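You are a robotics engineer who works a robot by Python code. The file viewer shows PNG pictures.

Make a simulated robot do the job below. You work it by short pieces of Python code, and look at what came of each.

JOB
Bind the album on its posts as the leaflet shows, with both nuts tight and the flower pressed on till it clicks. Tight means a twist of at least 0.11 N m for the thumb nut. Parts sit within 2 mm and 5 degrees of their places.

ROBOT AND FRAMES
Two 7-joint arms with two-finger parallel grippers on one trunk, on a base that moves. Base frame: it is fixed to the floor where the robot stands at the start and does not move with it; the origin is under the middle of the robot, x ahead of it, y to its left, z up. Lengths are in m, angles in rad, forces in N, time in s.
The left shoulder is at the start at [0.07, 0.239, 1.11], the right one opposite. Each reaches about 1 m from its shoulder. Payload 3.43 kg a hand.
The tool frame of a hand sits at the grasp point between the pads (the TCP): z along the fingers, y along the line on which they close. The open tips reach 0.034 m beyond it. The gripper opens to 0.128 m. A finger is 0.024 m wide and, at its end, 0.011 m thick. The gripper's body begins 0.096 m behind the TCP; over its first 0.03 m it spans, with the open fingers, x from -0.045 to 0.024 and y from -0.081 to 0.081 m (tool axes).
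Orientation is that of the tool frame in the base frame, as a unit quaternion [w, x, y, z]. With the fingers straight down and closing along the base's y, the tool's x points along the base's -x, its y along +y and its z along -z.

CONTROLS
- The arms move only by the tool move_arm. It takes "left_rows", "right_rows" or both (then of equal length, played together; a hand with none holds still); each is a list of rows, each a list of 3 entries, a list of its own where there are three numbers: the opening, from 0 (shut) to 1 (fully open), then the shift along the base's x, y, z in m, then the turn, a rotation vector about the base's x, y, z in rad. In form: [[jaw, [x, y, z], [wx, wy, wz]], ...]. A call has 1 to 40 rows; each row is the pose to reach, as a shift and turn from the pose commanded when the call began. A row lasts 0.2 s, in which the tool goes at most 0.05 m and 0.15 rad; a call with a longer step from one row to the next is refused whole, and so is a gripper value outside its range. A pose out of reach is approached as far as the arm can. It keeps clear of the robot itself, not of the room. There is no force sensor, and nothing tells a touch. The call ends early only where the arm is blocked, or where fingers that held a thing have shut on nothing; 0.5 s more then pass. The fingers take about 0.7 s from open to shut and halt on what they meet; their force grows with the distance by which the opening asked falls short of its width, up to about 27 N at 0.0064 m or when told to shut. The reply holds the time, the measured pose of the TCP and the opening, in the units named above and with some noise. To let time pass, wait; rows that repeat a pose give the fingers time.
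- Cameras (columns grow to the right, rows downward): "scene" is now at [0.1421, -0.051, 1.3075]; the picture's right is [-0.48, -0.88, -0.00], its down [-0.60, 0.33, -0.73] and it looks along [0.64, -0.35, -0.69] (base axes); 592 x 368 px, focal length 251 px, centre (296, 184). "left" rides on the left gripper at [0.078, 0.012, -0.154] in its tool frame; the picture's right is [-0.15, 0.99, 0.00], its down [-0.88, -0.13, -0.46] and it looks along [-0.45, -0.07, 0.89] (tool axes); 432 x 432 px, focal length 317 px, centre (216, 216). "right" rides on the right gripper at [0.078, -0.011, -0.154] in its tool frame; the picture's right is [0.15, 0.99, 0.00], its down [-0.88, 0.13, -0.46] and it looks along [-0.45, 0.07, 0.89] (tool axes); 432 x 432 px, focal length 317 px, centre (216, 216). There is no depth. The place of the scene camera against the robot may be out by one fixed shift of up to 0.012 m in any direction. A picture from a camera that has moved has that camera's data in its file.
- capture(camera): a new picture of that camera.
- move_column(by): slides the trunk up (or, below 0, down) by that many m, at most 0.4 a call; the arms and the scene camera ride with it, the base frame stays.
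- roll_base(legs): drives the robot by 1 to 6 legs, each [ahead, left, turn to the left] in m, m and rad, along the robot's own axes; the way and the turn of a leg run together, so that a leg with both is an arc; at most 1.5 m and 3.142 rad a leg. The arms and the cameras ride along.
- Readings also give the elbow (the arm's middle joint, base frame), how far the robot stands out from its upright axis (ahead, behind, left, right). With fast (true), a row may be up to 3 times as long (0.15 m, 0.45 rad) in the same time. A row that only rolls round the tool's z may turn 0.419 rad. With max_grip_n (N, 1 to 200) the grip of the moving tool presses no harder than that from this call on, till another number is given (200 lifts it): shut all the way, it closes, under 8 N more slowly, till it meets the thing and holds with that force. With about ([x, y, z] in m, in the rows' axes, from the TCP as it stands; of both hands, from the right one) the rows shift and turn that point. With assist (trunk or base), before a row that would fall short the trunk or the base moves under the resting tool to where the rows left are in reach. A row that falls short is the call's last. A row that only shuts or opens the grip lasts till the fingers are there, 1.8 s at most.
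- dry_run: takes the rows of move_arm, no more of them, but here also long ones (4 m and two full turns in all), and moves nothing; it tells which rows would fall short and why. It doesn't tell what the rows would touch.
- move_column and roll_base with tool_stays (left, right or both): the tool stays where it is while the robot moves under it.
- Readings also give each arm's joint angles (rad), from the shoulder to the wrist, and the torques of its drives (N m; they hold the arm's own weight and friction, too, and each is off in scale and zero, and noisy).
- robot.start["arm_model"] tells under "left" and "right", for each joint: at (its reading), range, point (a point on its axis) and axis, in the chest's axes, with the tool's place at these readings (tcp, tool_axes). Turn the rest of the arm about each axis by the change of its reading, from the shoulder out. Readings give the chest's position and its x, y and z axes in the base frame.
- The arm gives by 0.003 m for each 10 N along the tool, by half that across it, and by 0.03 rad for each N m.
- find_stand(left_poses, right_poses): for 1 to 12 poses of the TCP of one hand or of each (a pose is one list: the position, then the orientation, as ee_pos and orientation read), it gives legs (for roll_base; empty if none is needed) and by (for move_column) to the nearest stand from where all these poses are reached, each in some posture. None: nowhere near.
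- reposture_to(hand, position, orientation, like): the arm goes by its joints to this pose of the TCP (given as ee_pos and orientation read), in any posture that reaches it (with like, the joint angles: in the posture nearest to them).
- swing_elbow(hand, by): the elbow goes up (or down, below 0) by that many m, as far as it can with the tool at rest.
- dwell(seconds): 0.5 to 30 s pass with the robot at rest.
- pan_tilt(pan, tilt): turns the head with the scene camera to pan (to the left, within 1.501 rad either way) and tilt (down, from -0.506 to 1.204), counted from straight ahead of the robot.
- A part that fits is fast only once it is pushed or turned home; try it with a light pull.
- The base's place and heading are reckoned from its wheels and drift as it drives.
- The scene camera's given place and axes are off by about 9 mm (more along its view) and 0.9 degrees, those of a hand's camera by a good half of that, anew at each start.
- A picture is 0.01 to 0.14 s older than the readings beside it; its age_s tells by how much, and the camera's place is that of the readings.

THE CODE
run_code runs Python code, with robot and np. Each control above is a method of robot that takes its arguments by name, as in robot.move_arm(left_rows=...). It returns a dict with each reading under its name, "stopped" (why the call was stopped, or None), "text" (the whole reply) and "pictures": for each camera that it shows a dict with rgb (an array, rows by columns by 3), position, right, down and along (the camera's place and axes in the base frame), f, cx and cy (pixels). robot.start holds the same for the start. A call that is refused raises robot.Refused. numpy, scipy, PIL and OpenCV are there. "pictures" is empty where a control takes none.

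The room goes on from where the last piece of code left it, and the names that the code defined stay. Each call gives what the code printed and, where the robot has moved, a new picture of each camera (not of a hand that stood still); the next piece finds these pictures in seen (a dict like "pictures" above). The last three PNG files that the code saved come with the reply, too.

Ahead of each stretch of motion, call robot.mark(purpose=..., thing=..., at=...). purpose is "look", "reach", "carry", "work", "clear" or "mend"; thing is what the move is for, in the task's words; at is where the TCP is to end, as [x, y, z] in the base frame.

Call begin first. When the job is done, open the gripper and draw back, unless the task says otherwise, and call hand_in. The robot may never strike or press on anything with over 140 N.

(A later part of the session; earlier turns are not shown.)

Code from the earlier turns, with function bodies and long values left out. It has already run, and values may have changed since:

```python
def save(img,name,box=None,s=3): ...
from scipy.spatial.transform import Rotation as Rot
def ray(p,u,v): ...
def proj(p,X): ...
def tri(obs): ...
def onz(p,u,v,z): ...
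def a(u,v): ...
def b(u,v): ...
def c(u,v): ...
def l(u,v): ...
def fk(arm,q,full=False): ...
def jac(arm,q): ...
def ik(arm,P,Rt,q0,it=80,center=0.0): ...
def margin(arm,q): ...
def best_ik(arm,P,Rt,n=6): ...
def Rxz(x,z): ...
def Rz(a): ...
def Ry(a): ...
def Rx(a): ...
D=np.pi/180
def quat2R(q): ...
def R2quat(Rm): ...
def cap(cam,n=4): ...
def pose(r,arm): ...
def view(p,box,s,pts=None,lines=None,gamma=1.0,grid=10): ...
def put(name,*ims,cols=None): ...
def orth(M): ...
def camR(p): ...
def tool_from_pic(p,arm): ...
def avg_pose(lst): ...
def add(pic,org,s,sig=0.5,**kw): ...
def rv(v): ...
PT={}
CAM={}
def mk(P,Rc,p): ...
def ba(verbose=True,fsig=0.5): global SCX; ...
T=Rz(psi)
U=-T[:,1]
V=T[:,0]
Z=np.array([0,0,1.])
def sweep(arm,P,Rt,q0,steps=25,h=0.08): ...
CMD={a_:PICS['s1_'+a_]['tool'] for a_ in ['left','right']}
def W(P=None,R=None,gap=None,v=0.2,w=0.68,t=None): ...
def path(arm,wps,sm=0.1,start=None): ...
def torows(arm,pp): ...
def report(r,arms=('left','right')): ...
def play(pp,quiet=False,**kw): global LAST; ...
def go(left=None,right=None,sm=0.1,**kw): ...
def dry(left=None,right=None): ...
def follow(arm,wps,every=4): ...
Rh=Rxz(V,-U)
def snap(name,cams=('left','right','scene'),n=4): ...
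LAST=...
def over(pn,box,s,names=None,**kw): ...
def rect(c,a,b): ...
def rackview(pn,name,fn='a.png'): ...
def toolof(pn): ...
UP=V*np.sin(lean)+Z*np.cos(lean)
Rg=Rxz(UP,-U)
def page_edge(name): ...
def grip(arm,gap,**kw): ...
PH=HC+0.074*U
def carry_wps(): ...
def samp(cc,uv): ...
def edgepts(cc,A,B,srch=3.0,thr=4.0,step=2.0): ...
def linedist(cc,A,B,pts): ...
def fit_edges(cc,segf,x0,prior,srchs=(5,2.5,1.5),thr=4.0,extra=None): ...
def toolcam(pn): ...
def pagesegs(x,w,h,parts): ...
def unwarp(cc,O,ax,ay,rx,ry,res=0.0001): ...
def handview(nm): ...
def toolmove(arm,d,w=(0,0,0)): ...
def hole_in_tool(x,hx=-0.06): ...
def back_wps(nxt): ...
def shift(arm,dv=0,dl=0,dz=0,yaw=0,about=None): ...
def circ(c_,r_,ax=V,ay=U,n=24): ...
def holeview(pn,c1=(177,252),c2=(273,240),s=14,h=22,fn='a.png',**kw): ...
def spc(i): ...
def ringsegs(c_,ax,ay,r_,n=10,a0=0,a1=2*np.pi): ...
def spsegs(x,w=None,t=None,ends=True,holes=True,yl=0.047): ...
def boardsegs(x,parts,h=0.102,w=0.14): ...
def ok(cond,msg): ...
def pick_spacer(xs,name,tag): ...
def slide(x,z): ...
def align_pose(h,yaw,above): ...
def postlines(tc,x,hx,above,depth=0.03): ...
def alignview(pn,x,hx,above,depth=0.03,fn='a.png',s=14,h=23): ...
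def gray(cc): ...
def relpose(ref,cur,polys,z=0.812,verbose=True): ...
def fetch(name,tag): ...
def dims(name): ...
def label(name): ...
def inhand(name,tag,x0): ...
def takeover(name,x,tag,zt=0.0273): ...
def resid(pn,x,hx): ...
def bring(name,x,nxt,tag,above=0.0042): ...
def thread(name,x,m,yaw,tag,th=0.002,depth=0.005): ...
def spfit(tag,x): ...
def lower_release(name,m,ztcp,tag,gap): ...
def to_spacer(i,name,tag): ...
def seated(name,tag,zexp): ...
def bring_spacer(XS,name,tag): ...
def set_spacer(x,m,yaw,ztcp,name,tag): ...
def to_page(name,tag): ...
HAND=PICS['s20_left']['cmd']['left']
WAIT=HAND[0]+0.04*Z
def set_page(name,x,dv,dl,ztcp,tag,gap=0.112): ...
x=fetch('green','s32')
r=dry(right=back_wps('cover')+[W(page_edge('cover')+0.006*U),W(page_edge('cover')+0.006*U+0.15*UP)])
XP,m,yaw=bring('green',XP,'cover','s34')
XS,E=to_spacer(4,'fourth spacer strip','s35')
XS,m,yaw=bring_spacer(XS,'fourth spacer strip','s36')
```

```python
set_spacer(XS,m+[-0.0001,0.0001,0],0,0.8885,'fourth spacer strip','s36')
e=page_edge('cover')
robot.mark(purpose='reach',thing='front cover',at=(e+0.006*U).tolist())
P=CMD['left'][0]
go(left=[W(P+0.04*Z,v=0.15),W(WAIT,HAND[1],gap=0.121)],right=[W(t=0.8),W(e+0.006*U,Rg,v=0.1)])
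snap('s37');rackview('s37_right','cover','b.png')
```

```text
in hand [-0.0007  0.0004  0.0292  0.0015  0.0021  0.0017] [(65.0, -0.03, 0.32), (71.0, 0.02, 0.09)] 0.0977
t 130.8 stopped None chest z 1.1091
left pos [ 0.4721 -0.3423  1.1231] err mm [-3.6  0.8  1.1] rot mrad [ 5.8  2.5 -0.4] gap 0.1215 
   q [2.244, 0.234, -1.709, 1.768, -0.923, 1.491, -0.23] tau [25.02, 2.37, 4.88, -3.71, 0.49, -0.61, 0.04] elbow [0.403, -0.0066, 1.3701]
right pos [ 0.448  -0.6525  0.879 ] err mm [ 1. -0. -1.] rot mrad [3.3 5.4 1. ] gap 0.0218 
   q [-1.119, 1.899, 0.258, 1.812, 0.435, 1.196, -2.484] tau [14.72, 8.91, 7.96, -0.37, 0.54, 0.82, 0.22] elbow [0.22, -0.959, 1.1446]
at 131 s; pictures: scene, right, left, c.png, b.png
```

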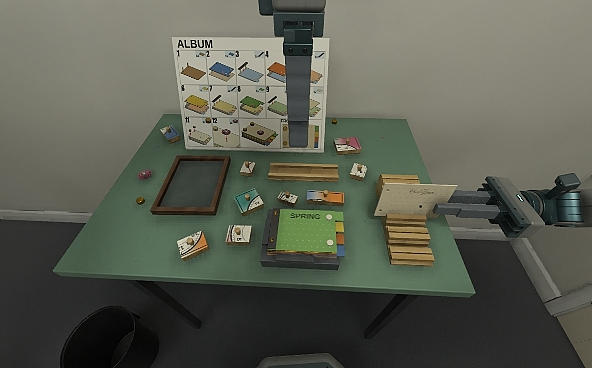

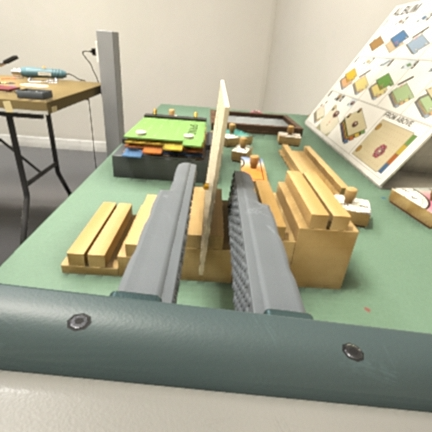

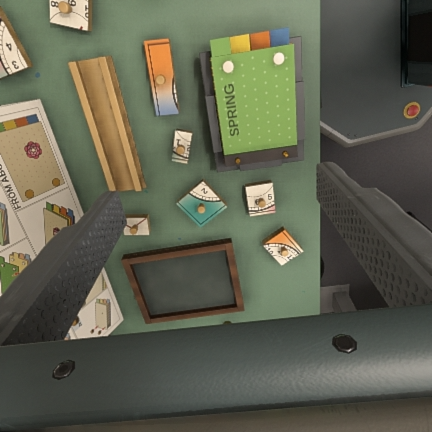

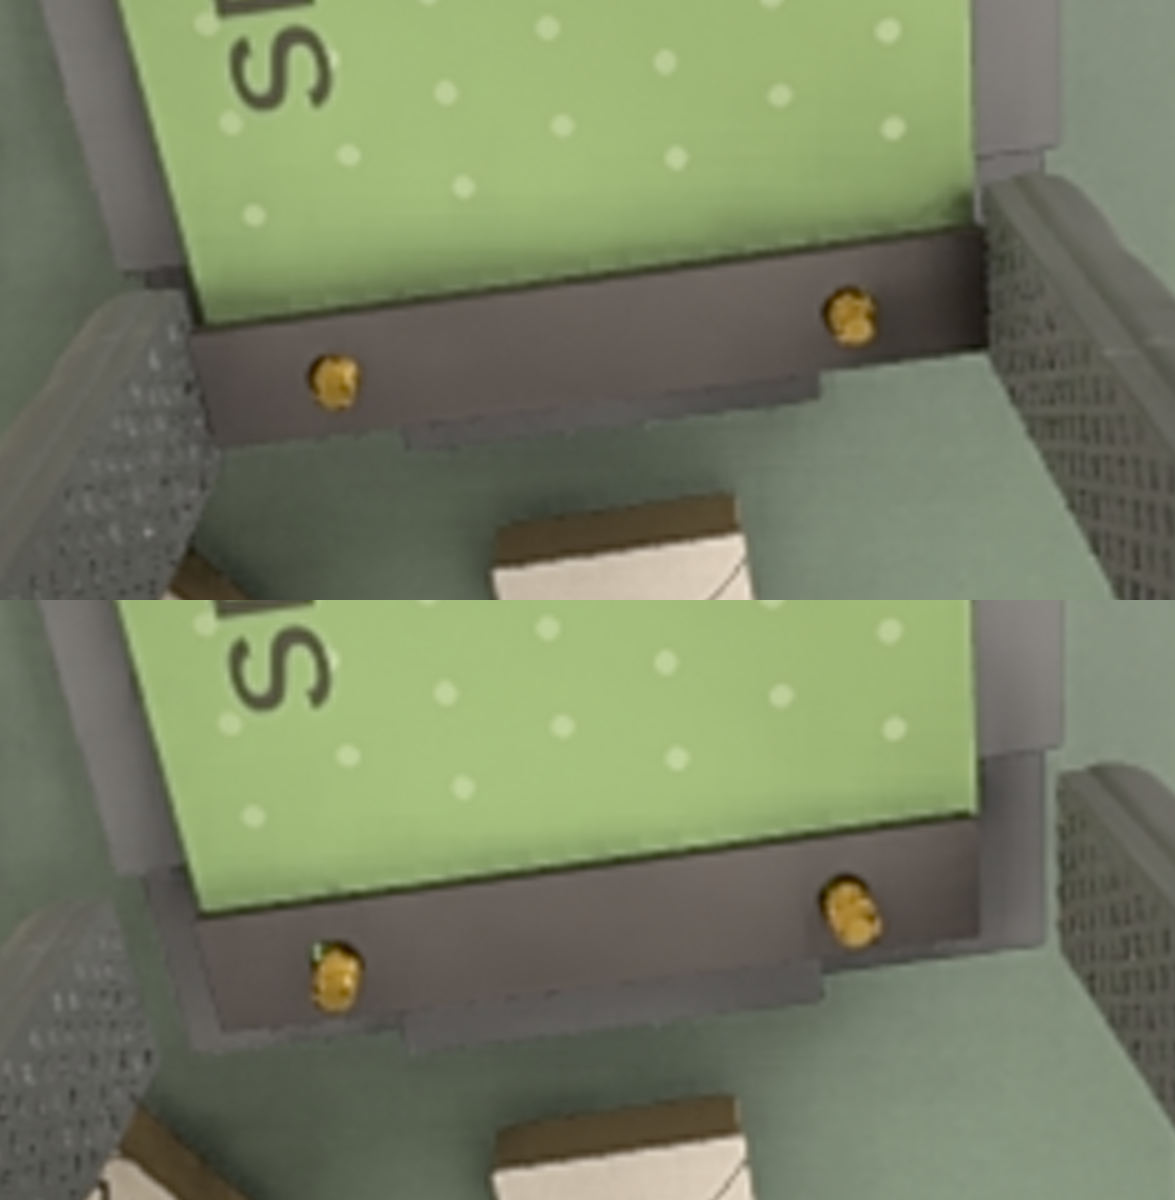

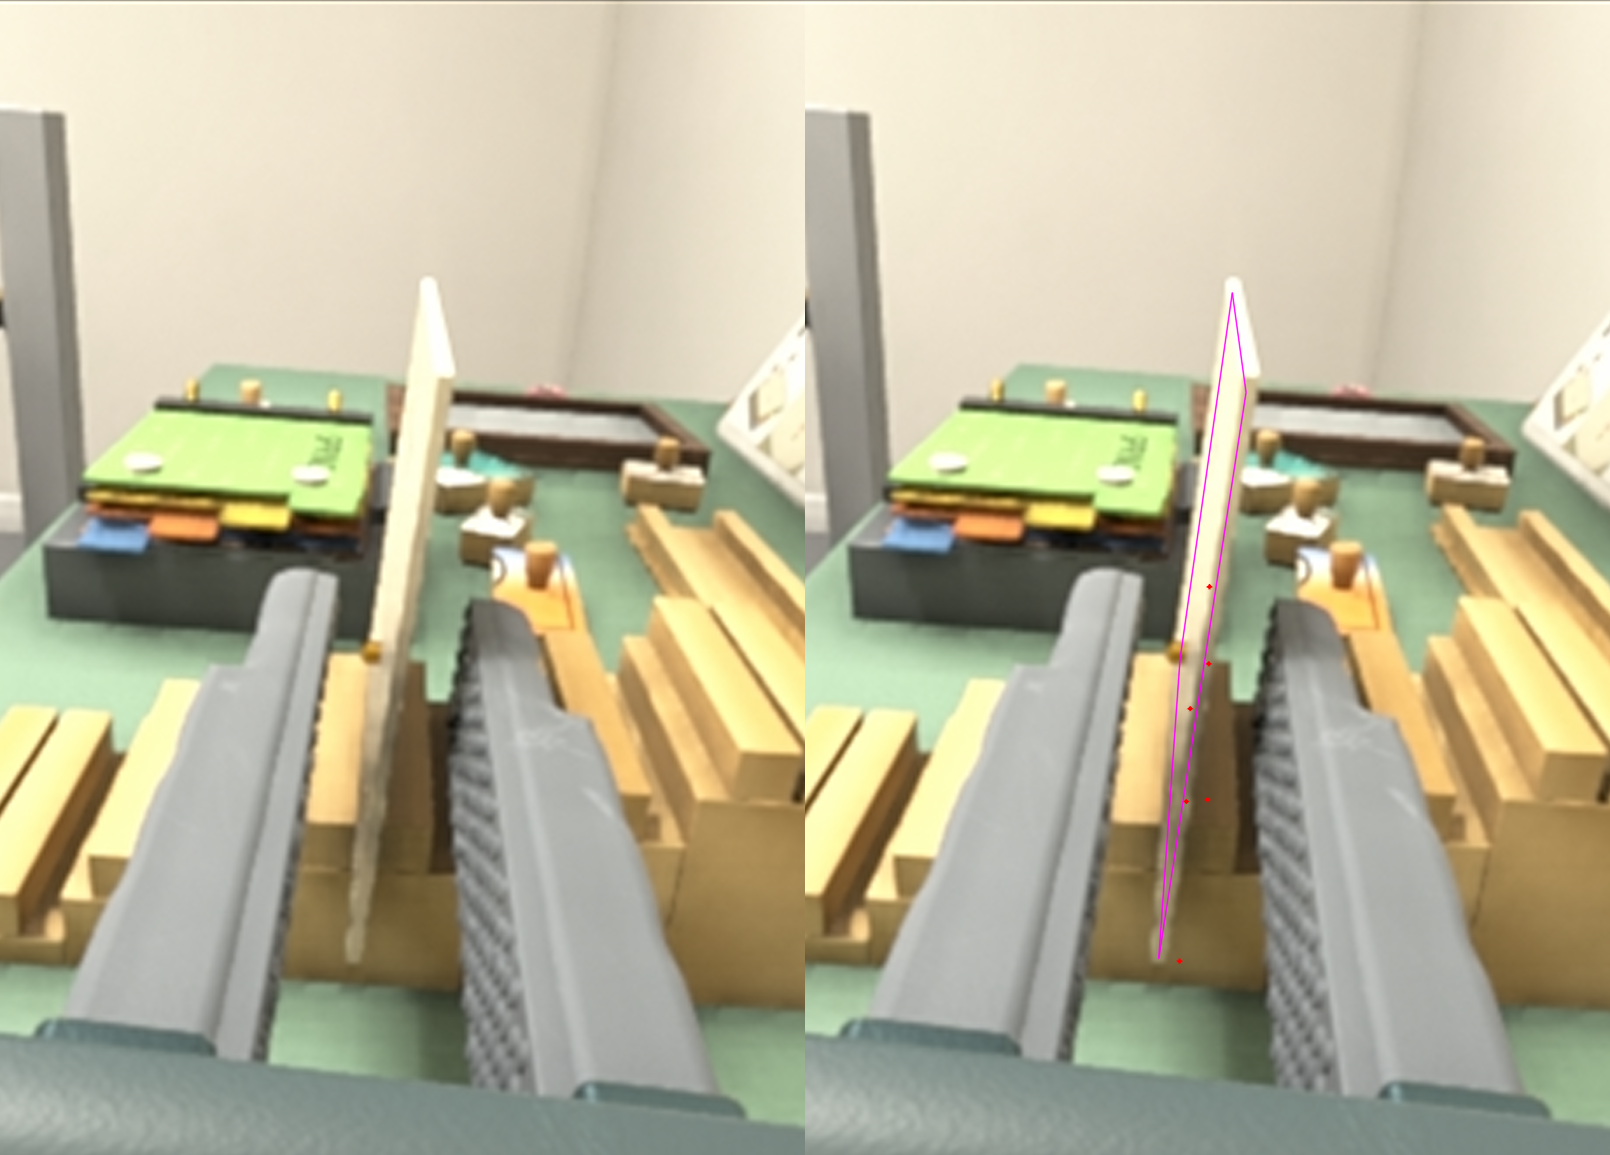

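```python
x=fetch('cover','s38')
tc=toolcam('s38_left');Rm=rv(x[3:6])
put('b.png',unwarp(tc,x[:3],Rm[:,1],-Rm[:,0],(-.055,.055),(-.075,.075),0.0001))
```

```text
gap 0.0016
20 rows: every row is in reach
t 135.9 stopped None chest z 1.1088
right pos [ 0.4595 -0.4418  1.0562] err mm [-0.8 -0.3  1.2] rot mrad [3.  2.7 1.9] gap 0.0016 
   q [-0.756, 2.321, 0.234, 2.3, 1.122, 0.883, -1.267] tau [17.47, 8.92, 7.37, -1.42, 0.27, 1.02, -0.06] elbow [0.3014, -0.8633, 1.3023]
[ 0.0254  0.0002  0.0669 -0.0015  0.0062 -0.0037] [0.     0.     0.0001 0.0024 0.0012 0.0004] [(58.0, -0.01, 0.12), (96.0, -0.01, 0.09), (99.0, 0.01, 0.16), (24.0, -0.04, 0.12), (27.0, 0.03, 0.13)]
at 136 s; pictures: scene, right, a.png, b.png
```

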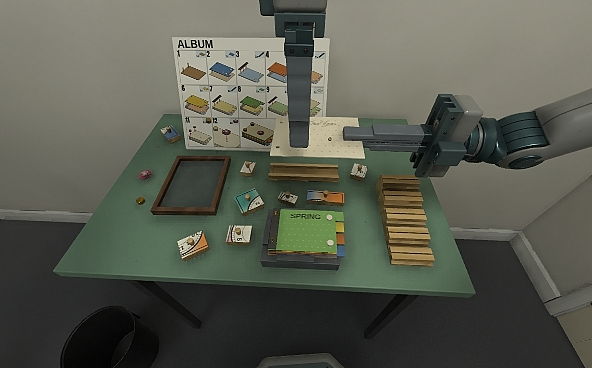

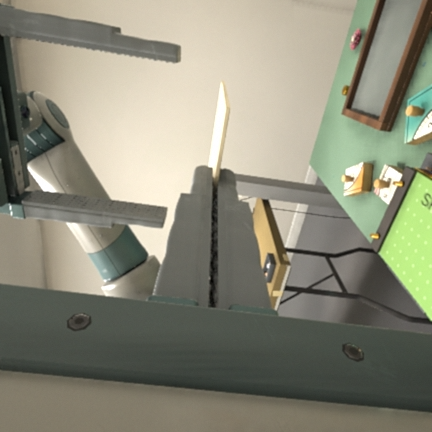

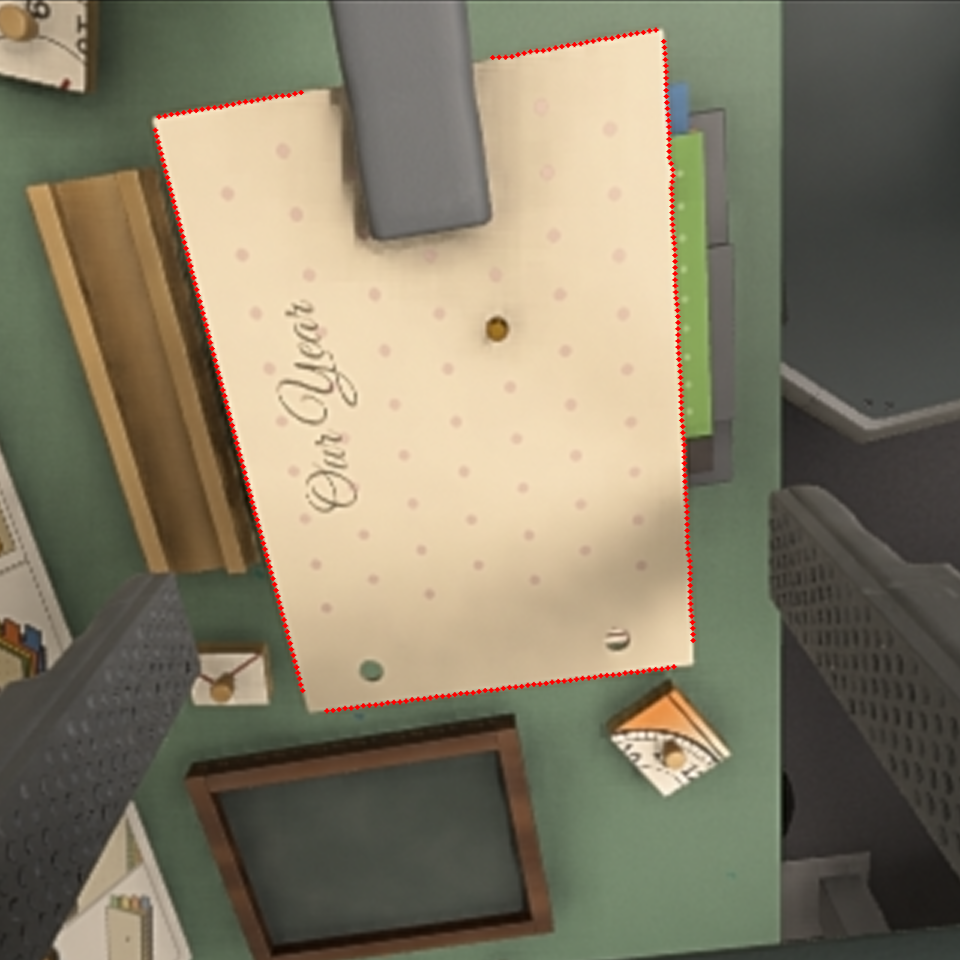

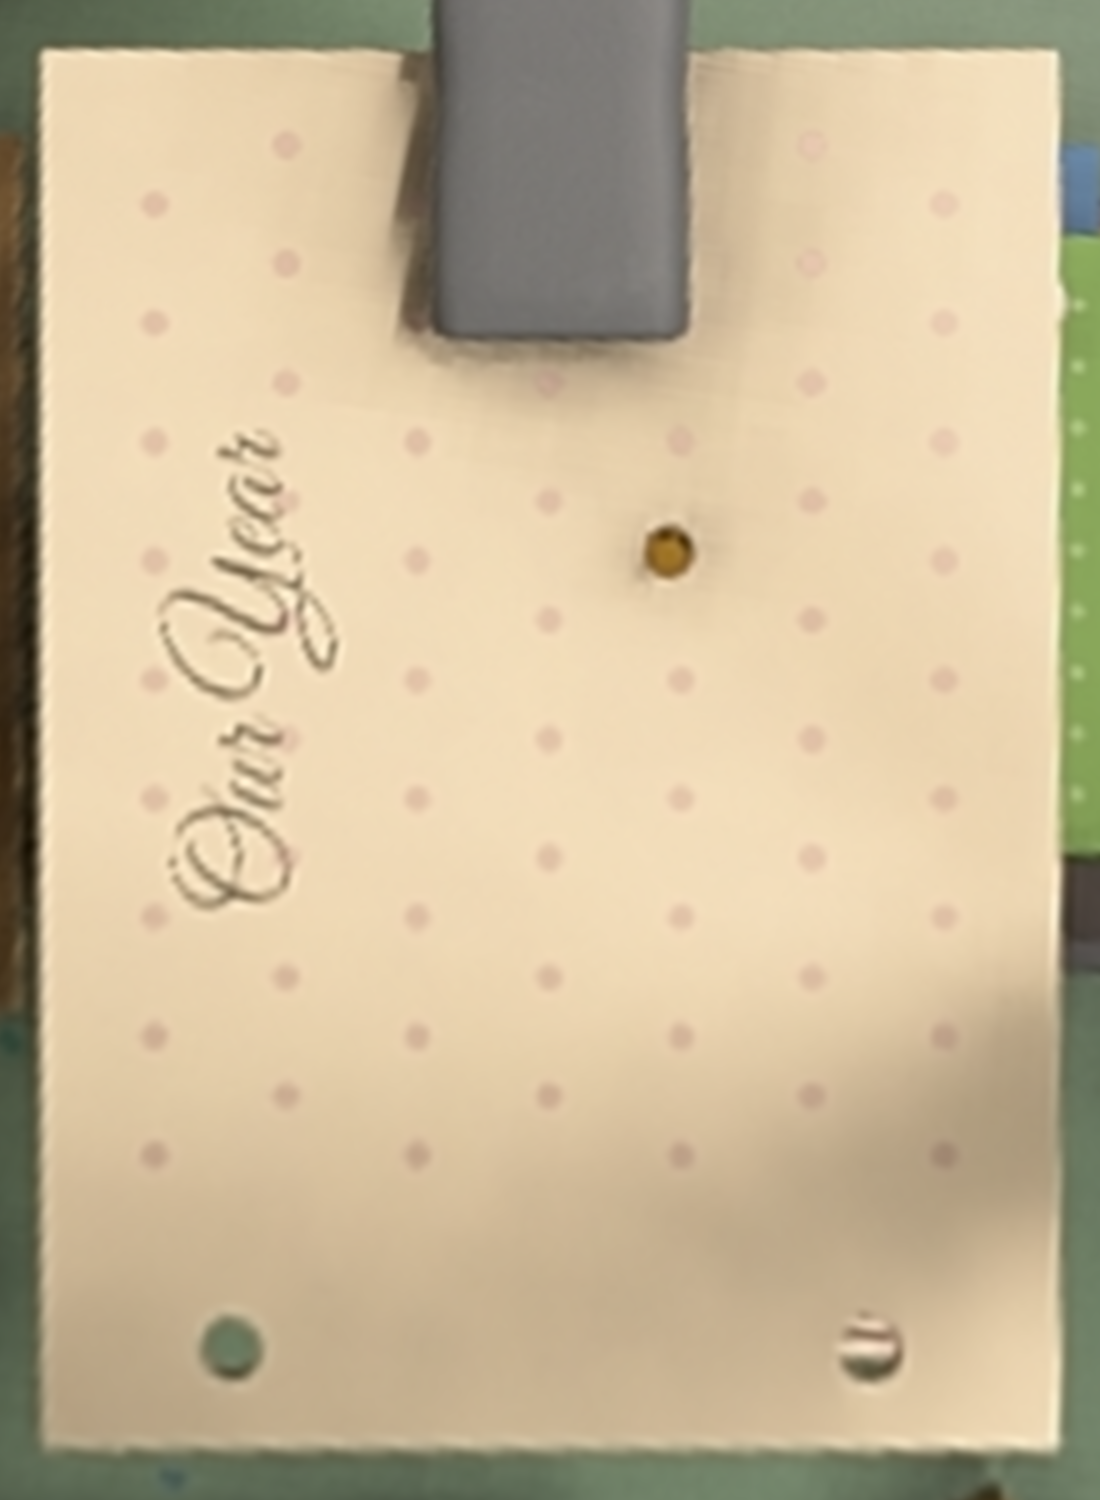

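```python
XP=takeover('cover',x,'s39',zt=0.0275)
put('a.png',view(CAM['s9_right'],(392,177,432,217),12),view(CAM['s3_right'],(392,232,432,272),12),view(CAM['s1_left'],(176,298,216,338),12),view(CAM['s1_scene'],(314,101,354,141),12),cols=2)
put('b.png',view(CAM['s1_right'],(0,130,330,330),4))
for k in ['nut2','lBR','lTR','tFR']: print(k,PT[k],T.T@PT[k])
```

```text
in hand [ 0.0264  0.0011  0.0274 -0.0003 -0.004   0.0054] [(53.0, 0.01, 0.13), (74.0, 0.02, 0.08), (76.0, -0.01, 0.18), (29.0, -0.02, 0.11), (16.0, 0.02, 0.19)]
gap 0.1011
in hand [ 0.0263  0.0003  0.0277  0.0013 -0.0015  0.0054] [(52.0, 0.02, 0.15), (74.0, 0.02, 0.07), (76.0, -0.01, 0.17), (29.0, -0.03, 0.13), (18.0, 0.04, 0.13)]
nut2 [ 0.8598 -0.4829  0.8062] [ 0.9085 -0.3836  0.8062]
lBR [ 0.7066 -0.4267  0.8036] [ 0.75   -0.3449  0.8036]
lTR [ 0.8583 -0.4445  1.0629] [ 0.9027 -0.3455  1.0629]
tFR [ 0.8611 -0.7305  0.7998] [ 0.9375 -0.6294  0.7998]
at 139 s; pictures: scene, right, left, a.png, b.png
```

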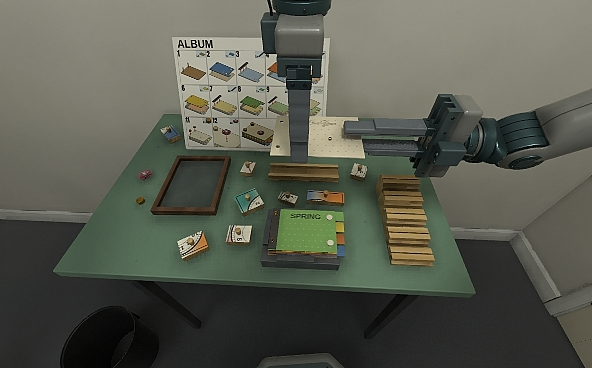

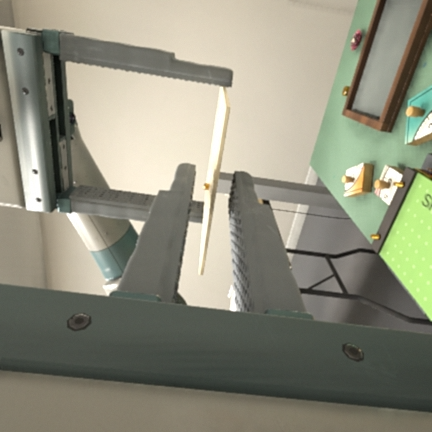

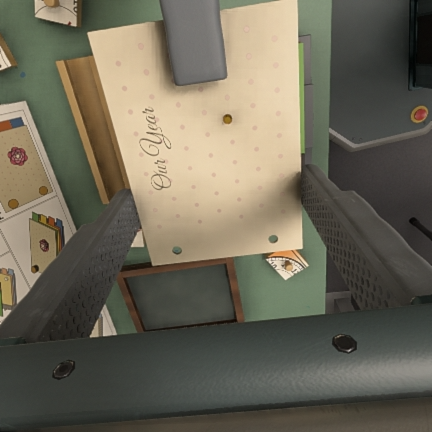

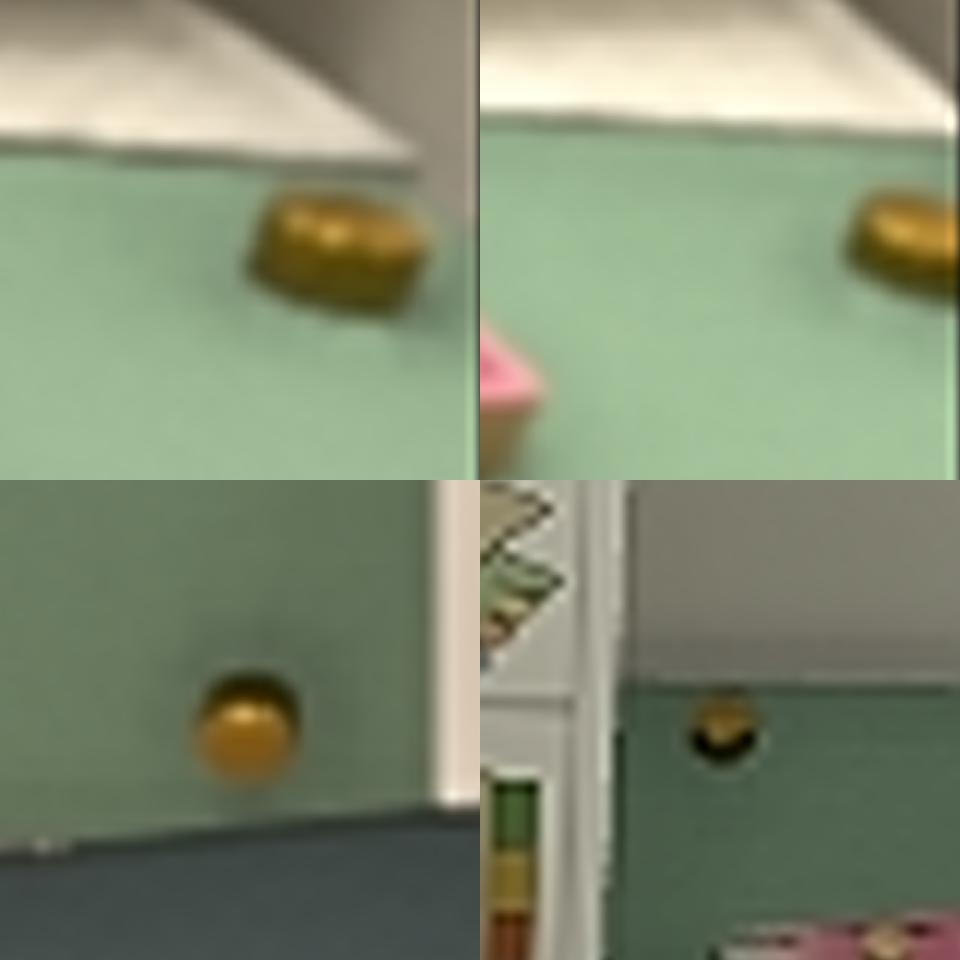

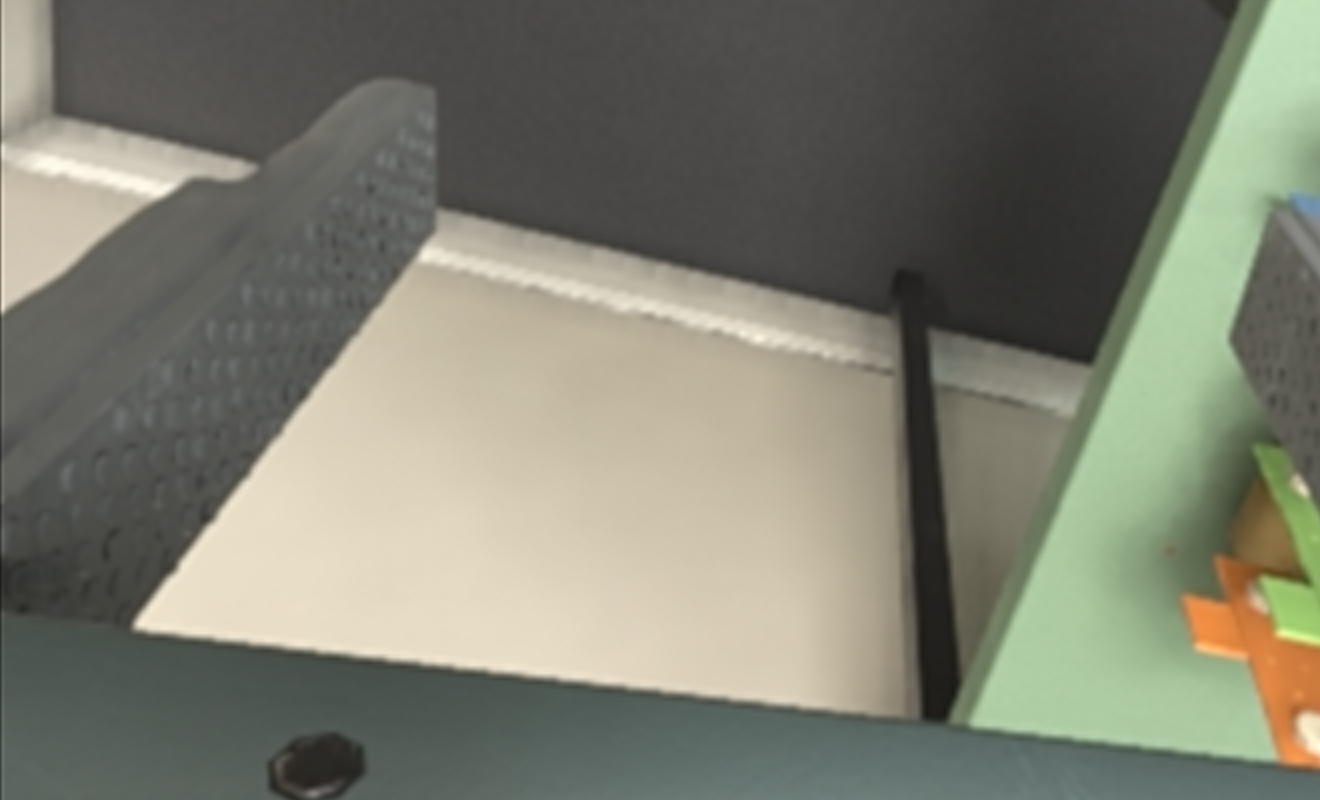

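```python
N2,e_=tri([(CAM['s9_right'],392+350/12,177+222/12),(CAM['s3_right'],392+432/12,232+222/12),(CAM['s1_left'],176+246/12,298+262/12),(CAM['s1_scene'],314+245/12,101+235/12)]);print(N2,T.T@N2,e_)
for uv in [(110,182),(272.5,221),(14,158.5)]: print('wall',T.T@onz(CAM['s1_right'],*uv,0))
def boxpts(x,y,z,n=6):
    return np.array(np.meshgrid(np.linspace(*x,n),np.linspace(*y,n),np.linspace(*z,n))).reshape(3,-1).T
def handpts(gap):
    g=gap/2;t=np.linspace(0,2*np.pi,16)
    return dict(tips=boxpts((-.012,.012),(-g-.011,g+.011),(-.012,.036)),fing=boxpts((-.013,.013),(-g-.02,g+.02),(-.096,-.012)),body=boxpts((-.045,.024),(-.081,.081),(-.165,-.096)),
      cam=boxpts((.05,.115),(-.04,.04),(-.2,-.135)),wrist=np.array([[.055*np.cos(a_),.055*np.sin(a_),z] for a_ in t for z in np.linspace(-.29,-.165,5)]))
def clear(P,Rt,gap):
    o={}
    for k,X in handpts(gap).items():
        Y=(P+X@Rt.T)@T
        front=(0.75+(Y[:,2]-0.803)*0.589-Y[:,0])*0.862
        dl=np.linalg.norm(np.maximum(np.c_[-0.343-Y[:,1],front,Y[:,2]-1.066],0),axis=1)
        o[k]=(round(float(dl.min()),3),round(float(0.95-Y[:,0].max()),3),round(float(Y[:,2].min()-.8),3))
    return o
def tilted(az,tilt,sg):
    b_=-V*np.cos(az)+U*np.sin(az);z=-(b_*np.sin(tilt)+Z*np.cos(tilt));return Rxz(sg*b_,z)
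ch=np.array(LAST['chest position'])
for az in [30,45,55]:
  for tilt in [30,38]:
    for sg in [1,-1]:
        Rt=tilted(az*D,tilt*D,sg);P=np.r_[N2[:2],0.802]-Rt@[sg*.012,0,.035]
        q,e=ik('right',P-ch,Rt,[0.8,1.2,-0.9,1.2,-0.9,1.0,0.9 if sg>0 else -2],100,0.2)
        print(az,tilt,sg,clear(P,Rt,0.036),np.round(q,2),round(e,4))
```

```text
[ 0.8566 -0.4824  0.8085] [ 0.9053 -0.3833  0.8085] [array([ 0.2, -0.7]), array([0.9, 0. ]), array([ 0.1, -0.5]), array([-0. ,  0.2])]
wall [ 0.9437 -1.0753 -0.    ]
wall [ 0.9415 -0.3697  0.    ]
wall [ 0.9429 -1.4524  0.    ]
30 30 1 {'tips': (0.005, 0.012, 0.001), 'fing': (0.008, 0.027, 0.042), 'body': (0.0, 0.018, 0.109), 'cam': (0.074, 0.127, 0.098), 'wrist': (0.043, 0.073, 0.154)} [ 0.97  0.12 -0.28  1.19 -2.71  1.59  3.  ] 0.0009
30 30 -1 {'tips': (0.005, 0.012, 0.001), 'fing': (0.008, 0.027, 0.042), 'body': (0.0, 0.034, 0.099), 'cam': (0.0, 0.003, 0.18), 'wrist': (0.043, 0.073, 0.154)} [ 1.44  0.48 -1.51  1.19 -1.85  1.03  0.34] 0.0
30 38 1 {'tips': (0.005, 0.013, 0.001), 'fing': (0.012, 0.034, 0.038), 'body': (0.0, 0.035, 0.098), 'cam': (0.083, 0.141, 0.073), 'wrist': (0.063, 0.097, 0.133)} [ 0.87  0.11 -0.2   1.33 -2.74  1.51  2.97] 0.0
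30 38 -1 {'tips': (0.005, 0.013, 0.001), 'fing': (0.012, 0.034, 0.038), 'body': (0.003, 0.049, 0.085), 'cam': (0.008, 0.029, 0.174), 'wrist': (0.063, 0.098, 0.134)} [ 1.4   0.56 -1.51  1.33 -1.98  0.9   0.46] 0.0
45 30 1 {'tips': (0.005, 0.009, 0.001), 'fing': (0.015, 0.019, 0.042), 'body': (0.0, -0.001, 0.109), 'cam': (0.099, 0.1, 0.098), 'wrist': (0.057, 0.058, 0.154)} [ 1.06  0.25 -0.5   1.09 -2.36  1.49  2.83] 0.0
45 30 -1 {'tips': (0.005, 0.009, 0.001), 'fing': (0.015, 0.019, 0.042), 'body': (0.008, 0.012, 0.099), 'cam': (0.0, -0.001, 0.18), 'wrist': (0.058, 0.057, 0.154)} [ 1.41  0.48 -1.43  1.09 -1.69  1.04 -0.08] 0.0
45 38 1 {'tips': (0.006, 0.01, 0.001), 'fing': (0.02, 0.024, 0.038), 'body': (0.011, 0.013, 0.098), 'cam': (0.111, 0.112, 0.073), 'wrist': (0.079, 0.076, 0.133)} [ 0.94  0.23 -0.34  1.22 -2.42  1.45  2.78] 0.0
45 38 -1 {'tips': (0.006, 0.01, 0.001), 'fing': (0.02, 0.024, 0.038), 'body': (0.023, 0.024, 0.085), 'cam': (0.015, 0.02, 0.174), 'wrist': (0.081, 0.076, 0.134)} [ 1.35  0.56 -1.4   1.22 -1.73  0.89 -0.04] 0.0
55 30 1 {'tips': (0.006, 0.009, 0.001), 'fing': (0.02, 0.015, 0.042), 'body': (0.008, -0.012, 0.109), 'cam': (0.115, 0.08, 0.098), 'wrist': (0.066, 0.043, 0.154)} [ 1.34  0.45 -1.26  1.   -1.67  1.14  2.77] 0.0
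55 30 -1 {'tips': (0.006, 0.009, 0.001), 'fing': (0.02, 0.015, 0.042), 'body': (0.023, -0.002, 0.099), 'cam': (0.0, -0.002, 0.18), 'wrist': (0.066, 0.044, 0.154)} [ 1.4   0.46 -1.39  1.   -1.58  1.08 -0.37] 0.0
55 38 1 {'tips': (0.008, 0.01, 0.001), 'fing': (0.026, 0.019, 0.038), 'body': (0.026, -0.001, 0.098), 'cam': (0.129, 0.089, 0.073), 'wrist': (0.09, 0.058, 0.133)} [ 1.32  0.53 -1.31  1.11 -1.59  0.96  2.77] 0.0
55 38 -1 {'tips': (0.008, 0.01, 0.001), 'fing': (0.026, 0.019, 0.038), 'body': (0.039, 0.008, 0.085), 'cam': (0.022, 0.015, 0.174), 'wrist': (0.09, 0.059, 0.134)} [ 1.33  0.54 -1.34  1.11 -1.57  0.95 -0.37] 0.0
at 139 s; pictures: none, as the robot has not moved
```

```python
RN2=tilted(43*D,45*D,-1);PN2=np.r_[N2[:2],0.8015]-RN2@[-.012,0,.035]
PN2pre=PN2-0.035*RN2[:,2]+0.005*Z
wr=[W(PH+0.07*U,v=0.15),W(PN2-0.14*RN2[:,2]+0.01*Z,RN2,0.031),W(PN2pre,v=0.12)]
for P,Rt,j in path('right',wr)[4::2]: print(np.round(P,3),clear(P,Rt,j*.128))
print(clear(PN2,RN2,0.031))
r=dry(right=wr+[W(PN2)]);ok('every row' in r['text'],'reach')
XP,m,yaw=bring('cover',XP,wr,'s40',above=0.005)
put('b.png',view(CAM['s40_right'],(90,60,340,300),5,pts=[proj(CAM['s40_right'],N2)]))
```

```text
[ 0.494 -0.516  1.04 ] {'tips': (0.28, 0.386, 0.211), 'fing': (0.296, 0.384, 0.209), 'body': (0.322, 0.367, 0.169), 'cam': (0.318, 0.284, 0.228), 'wrist': (0.38, 0.349, 0.21)}
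[ 0.546 -0.523  1.021] {'tips': (0.224, 0.327, 0.185), 'fing': (0.25, 0.327, 0.192), 'body': (0.297, 0.306, 0.166), 'cam': (0.3, 0.235, 0.246), 'wrist': (0.357, 0.304, 0.224)}
[ 0.599 -0.53   1.003] {'tips': (0.174, 0.269, 0.162), 'fing': (0.21, 0.271, 0.178), 'body': (0.276, 0.251, 0.168), 'cam': (0.28, 0.196, 0.262), 'wrist': (0.333, 0.265, 0.234)}
[ 0.651 -0.537  0.984] {'tips': (0.134, 0.21, 0.142), 'fing': (0.178, 0.216, 0.165), 'body': (0.25, 0.201, 0.171), 'cam': (0.257, 0.163, 0.273), 'wrist': (0.305, 0.231, 0.239)}
[ 0.704 -0.543  0.965] {'tips': (0.098, 0.152, 0.125), 'fing': (0.142, 0.163, 0.154), 'body': (0.215, 0.156, 0.176), 'cam': (0.225, 0.137, 0.278), 'wrist': (0.271, 0.199, 0.238)}
[ 0.755 -0.549  0.946] {'tips': (0.075, 0.096, 0.111), 'fing': (0.105, 0.113, 0.144), 'body': (0.171, 0.117, 0.178), 'cam': (0.182, 0.115, 0.275), 'wrist': (0.228, 0.172, 0.224)}
[ 0.786 -0.535  0.915] {'tips': (0.058, 0.066, 0.081), 'fing': (0.075, 0.085, 0.114), 'body': (0.127, 0.091, 0.151), 'cam': (0.132, 0.092, 0.246), 'wrist': (0.184, 0.148, 0.194)}
[ 0.811 -0.516  0.881] {'tips': (0.036, 0.043, 0.047), 'fing': (0.052, 0.061, 0.08), 'body': (0.084, 0.068, 0.117), 'cam': (0.087, 0.069, 0.212), 'wrist': (0.144, 0.124, 0.16)}
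[ 0.824 -0.507  0.864] {'tips': (0.026, 0.032, 0.031), 'fing': (0.042, 0.05, 0.064), 'body': (0.064, 0.057, 0.101), 'cam': (0.067, 0.058, 0.195), 'wrist': (0.125, 0.113, 0.143)}
{'tips': (0.009, 0.014, 0.001), 'fing': (0.025, 0.032, 0.034), 'body': (0.031, 0.039, 0.071), 'cam': (0.035, 0.04, 0.166), 'wrist': (0.095, 0.095, 0.113)}
22 rows: right hand would fall short: row 19, 20, 21, 22 (row 19: joint 1, 2 at its end (1 is at the shoulder); short by 0.015 m and 0.0 rad; another posture of the arm reaches the last pose; with assist the robot looks for a place from which the rows are in reach)
Traceback (most recent call last):
  File "code59", line 7, in <module>
    r=dry(right=wr+[W(PN2)]);ok('every row' in r['text'],'reach')
                             ~~^^^^^^^^^^^^^^^^^^^^^^^^^^^^^^^^^^
  File "code33", line 3, in ok
    if not cond: raise RuntimeError(msg)
                 ^^^^^^^^^^^^^^^^^^^^^^^
RuntimeError: reach
at 139 s; pictures: scene
```

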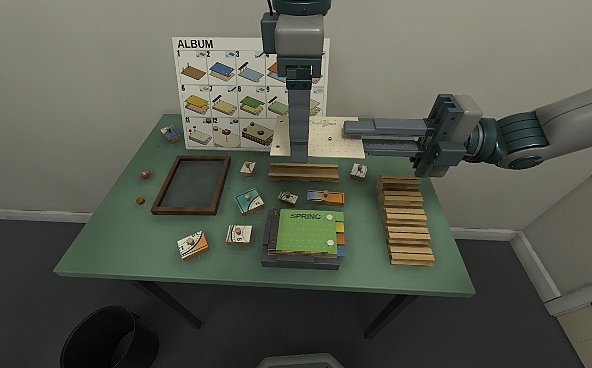

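```python
from scipy.spatial.transform import Slerp
def mix(R0,R1,s): return rv(Rot.from_matrix(R1@R0.T).as_rotvec()*s)@R0
for via,s in [((0.5,-0.6,0.98),0.0),((0.6,-0.6,0.98),0.0),((0.55,-0.66,0.97),0.3),((0.62,-0.56,1.04),1.0),((0.7,-0.56,1.0),0.3)]:
    print(via,s);dry(right=[W(PH+0.07*U,v=0.15),W(via,mix(Rh,RN2,s)),W(PN2-0.14*RN2[:,2]+0.01*Z,RN2,0.031),W(PN2,v=0.12)])
sweep('right',PH+0.12*U-ch,Rh,LAST['right_joint angles'],14)
```

```text
(0.5, -0.6, 0.98) 0.0
26 rows: right hand would fall short: row 22, 23, 24, 25, 26 (row 22: joint 1, 2 at its end (1 is at the shoulder); short by 0.007 m and 0.0 rad; another posture of the arm reaches the last pose; with assist the robot looks for a place from which the rows are in reach)
(0.6, -0.6, 0.98) 0.0
27 rows: right hand would fall short: row 23, 24, 25, 26, 27 (row 23: joint 1, 2 at its end (1 is at the shoulder); short by 0.006 m and 0.0 rad; another posture of the arm reaches the last pose; with assist the robot looks for a place from which the rows are in reach)
(0.55, -0.66, 0.97) 0.3
24 rows: right hand would fall short: row 20, 21, 22, 23, 24 (row 20: joint 1, 2 at its end (1 is at the shoulder); short by 0.006 m and 0.0 rad; another posture of the arm reaches the last pose; with assist the robot looks for a place from which the rows are in reach)
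(0.62, -0.56, 1.04) 1.0
27 rows: right hand would fall short: row 23, 24, 25, 26, 27 (row 23: joint 1, 2 at its end (1 is at the shoulder); short by 0.007 m and 0.0 rad; another posture of the arm reaches the last pose; with assist the robot looks for a place from which the rows are in reach)
(0.7, -0.56, 1.0) 0.3
26 rows: right hand would fall short: row 22, 23, 24, 25, 26 (row 22: joint 1, 2 at its end (1 is at the shoulder); short by 0.008 m and 0.0 rad; another posture of the arm reaches the last pose; with assist the robot looks for a place from which the rows are in reach)
   [-0.65  2.57 -0.34  2.16  1.02  1.47 -1.32] m 0.0 elbow [ 0.31 -0.8   1.37]
   [-0.64  2.55 -0.33  2.16  1.02  1.46 -1.31] m 0.01 elbow [ 0.31 -0.8   1.37]
   [-0.59  2.43 -0.26  2.16  0.95  1.32 -1.22] m 0.14 elbow [ 0.28 -0.84  1.36]
   [-0.55  2.3  -0.18  2.16  0.87  1.2  -1.12] m 0.27 elbow [ 0.25 -0.88  1.33]
   [-0.53  2.18 -0.1   2.16  0.78  1.08 -1.  ] m 0.35 elbow [ 0.22 -0.91  1.3 ]
   [-0.51  2.06 -0.01  2.16  0.67  0.99 -0.88] m 0.35 elbow [ 0.2  -0.93  1.27]
   [-0.52  1.95  0.08  2.16  0.55  0.92 -0.75] m 0.35 elbow [ 0.18 -0.95  1.24]
   [-0.56  1.86  0.19  2.16  0.43  0.86 -0.62] m 0.35 elbow [ 0.17 -0.97  1.2 ]
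   [-0.64  1.79  0.33  2.16  0.33  0.83 -0.5 ] m 0.35 elbow [ 0.16 -0.97  1.18]
   [-0.75  1.74  0.48  2.16  0.25  0.81 -0.41] m 0.35 elbow [ 0.15 -0.98  1.15]
   [-0.89  1.71  0.65  2.16  0.19  0.8  -0.35] m 0.26 elbow [ 0.15 -0.98  1.14]
   [-1.04  1.68  0.82  2.16  0.14  0.79 -0.3 ] m 0.11 elbow [ 0.15 -0.98  1.13]
   [-1.15  1.67  0.95  2.16  0.12  0.79 -0.27] m 0.0 elbow [ 0.15 -0.98  1.12]
at 139 s; pictures: scene
```

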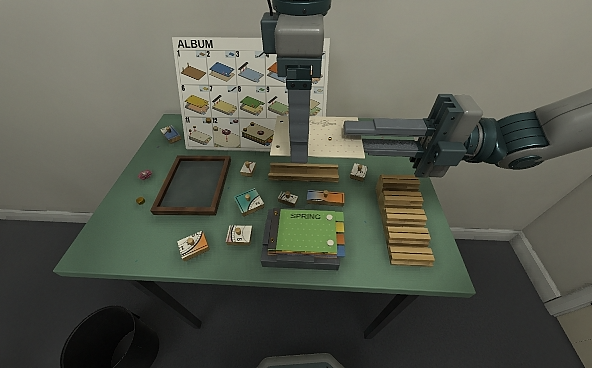

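```python
XP,m,yaw=bring('cover',XP,[W(PH+0.07*U,v=0.15),W(PH+0.16*U+0.04*V,gap=0.031,v=0.15)],'s40',above=0.005)
```

```text
t 142.5 stopped None chest z 1.1085
left pos [ 0.424  -0.3165  0.8964] err mm [-1.4  2.2  0. ] rot mrad [ 2.8 -0.1  0.9] gap 0.1011 
   q [2.025, 0.216, -1.974, 2.168, -1.342, 1.094, 0.124] tau [25.48, 0.96, 4.94, -0.05, 0.35, -0.6, 0.01] elbow [0.4575, -0.0142, 1.2821]
right pos [ 0.481  -0.6049  1.0543] err mm [-1.1  0.  -0.7] rot mrad [ 6.   6.7 -5.1] gap 0.0303 
   q [-0.552, 2.204, -0.124, 2.002, 0.761, 1.227, -0.939] tau [14.9, 15.19, 7.67, -2.87, 0.73, 0.94, 0.08] elbow [0.2336, -0.9044, 1.3046]
in hand [ 0.0263  0.0002  0.0276 -0.0001 -0.0009  0.0048] [(52.0, 0.0, 0.13), (74.0, -0.01, 0.04), (76.0, -0.0, 0.14), (29.0, 0.04, 0.15), (18.0, -0.02, 0.06)]
relpose s40_left 64 med err 0.13 vs reading [-0.0008  0.0001 -0.0006  0.0018  0.0008 -0.0008]
post-hole mm [-0.45 -0.4  -4.24] yaw -0.0001
at 142 s; pictures: scene, right, left, a.png
```

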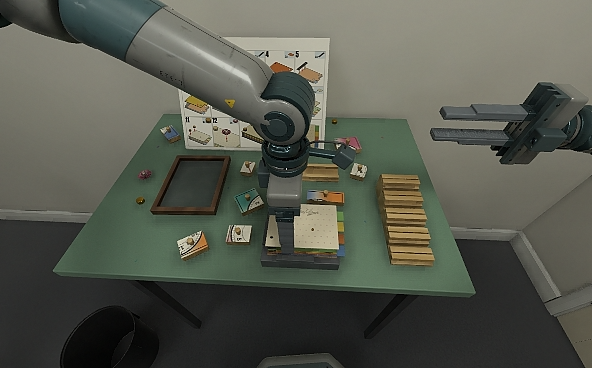

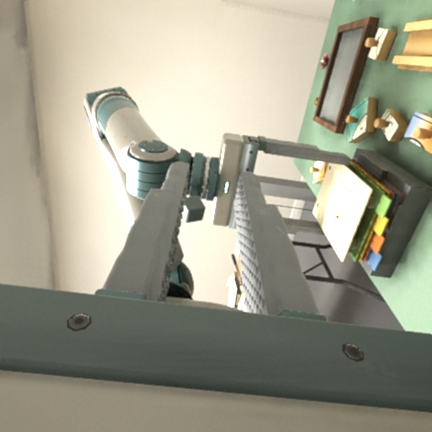

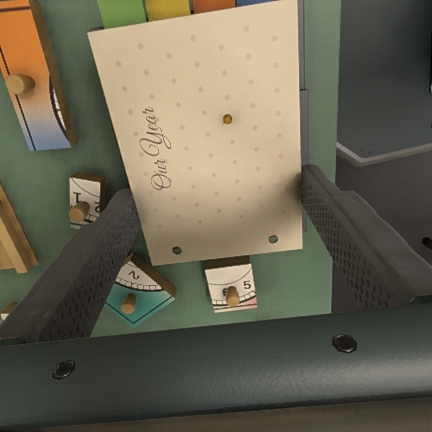

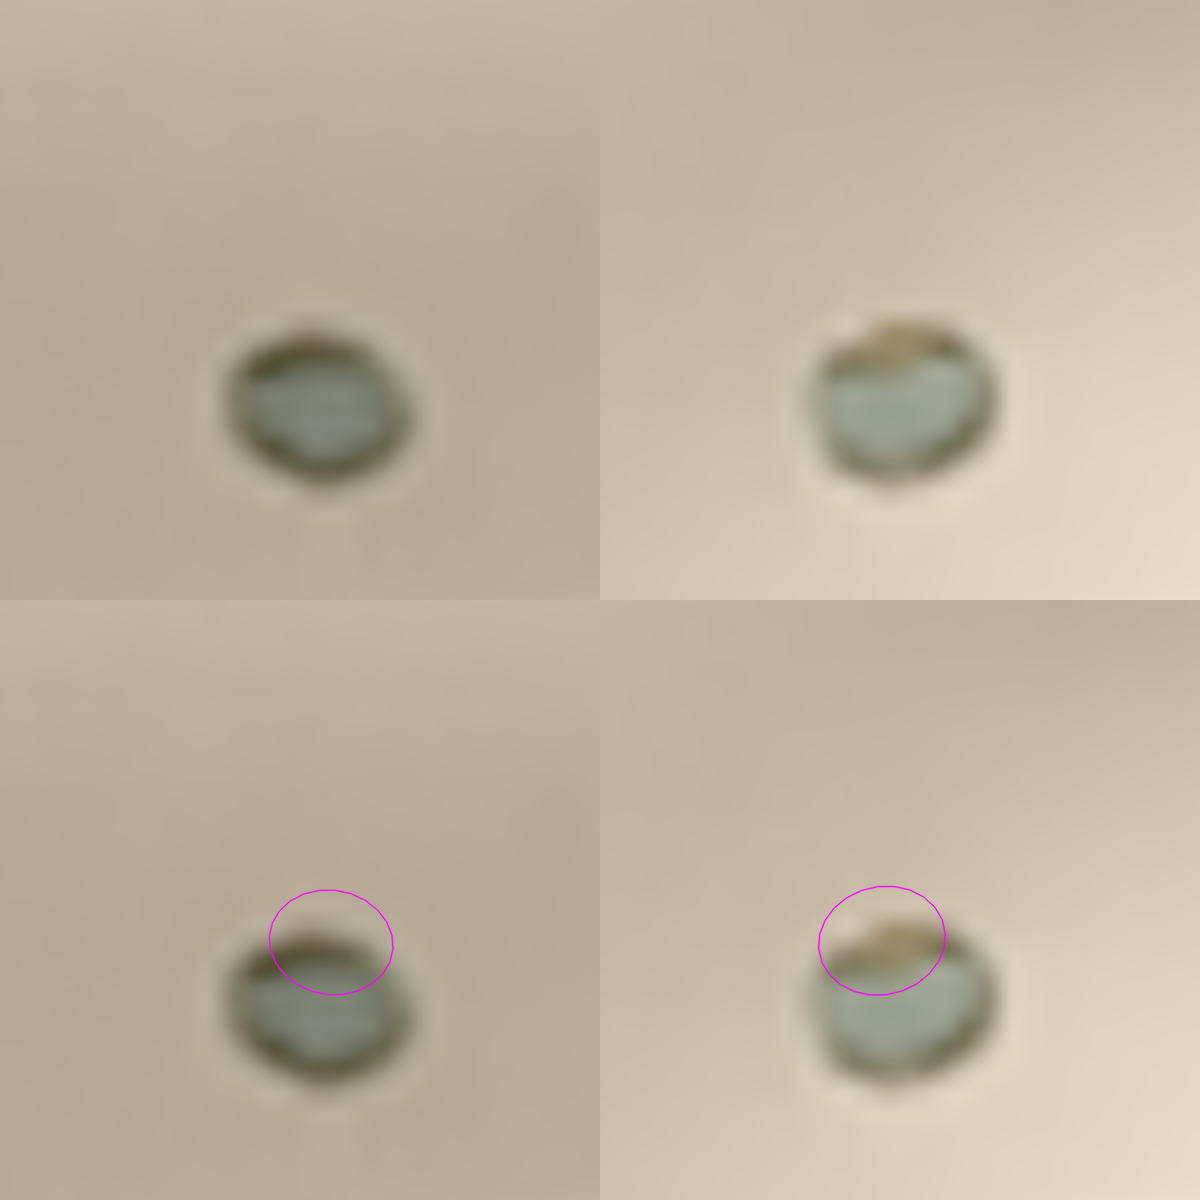

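```python
set_page('cover',XP,-0.0003,-0.0003,0.8875,'s40',gap=0.115)
seated('cover','s40r',0.8583)
put('a.png',view(CAM['s40d_left'],(140,215,320,280),8,gamma=.7),view(CAM['s40r_left'],(140,215,320,280),8,gamma=.7),cols=1)
put('b.png',view(CAM['s0_left'],(280,155,330,240),12),view(CAM['s3_right'],(215,140,265,170),12),view(CAM['s39_right'],(335,25,375,105),12))
```

```text
in hand [ 0.0263  0.0002  0.0276 -0.0005 -0.0001  0.0045] [(52.0, 0.01, 0.13), (74.0, 0.01, 0.04), (76.0, -0.01, 0.14), (29.0, 0.0, 0.11), (18.0, -0.01, 0.08)]
relpose s40d_left 64 med err 0.13 vs reading [-0.0003  0.0006  0.0003 -0.0001  0.0019 -0.0018]
post-hole mm [ 0.18 -0.09  3.55] yaw 0.0005
seat: centre off [ 0.07  0.31 -0.06] rot [-0.0012  0.0054 -0.0018] [(37.0, 0.03, 0.13), (115.0, 0.0, 0.06), (120.0, -0.01, 0.14), (29.0, 0.01, 0.13), (19.0, -0.02, 0.1)]
at 144 s; pictures: scene, left, a.png, b.png
```

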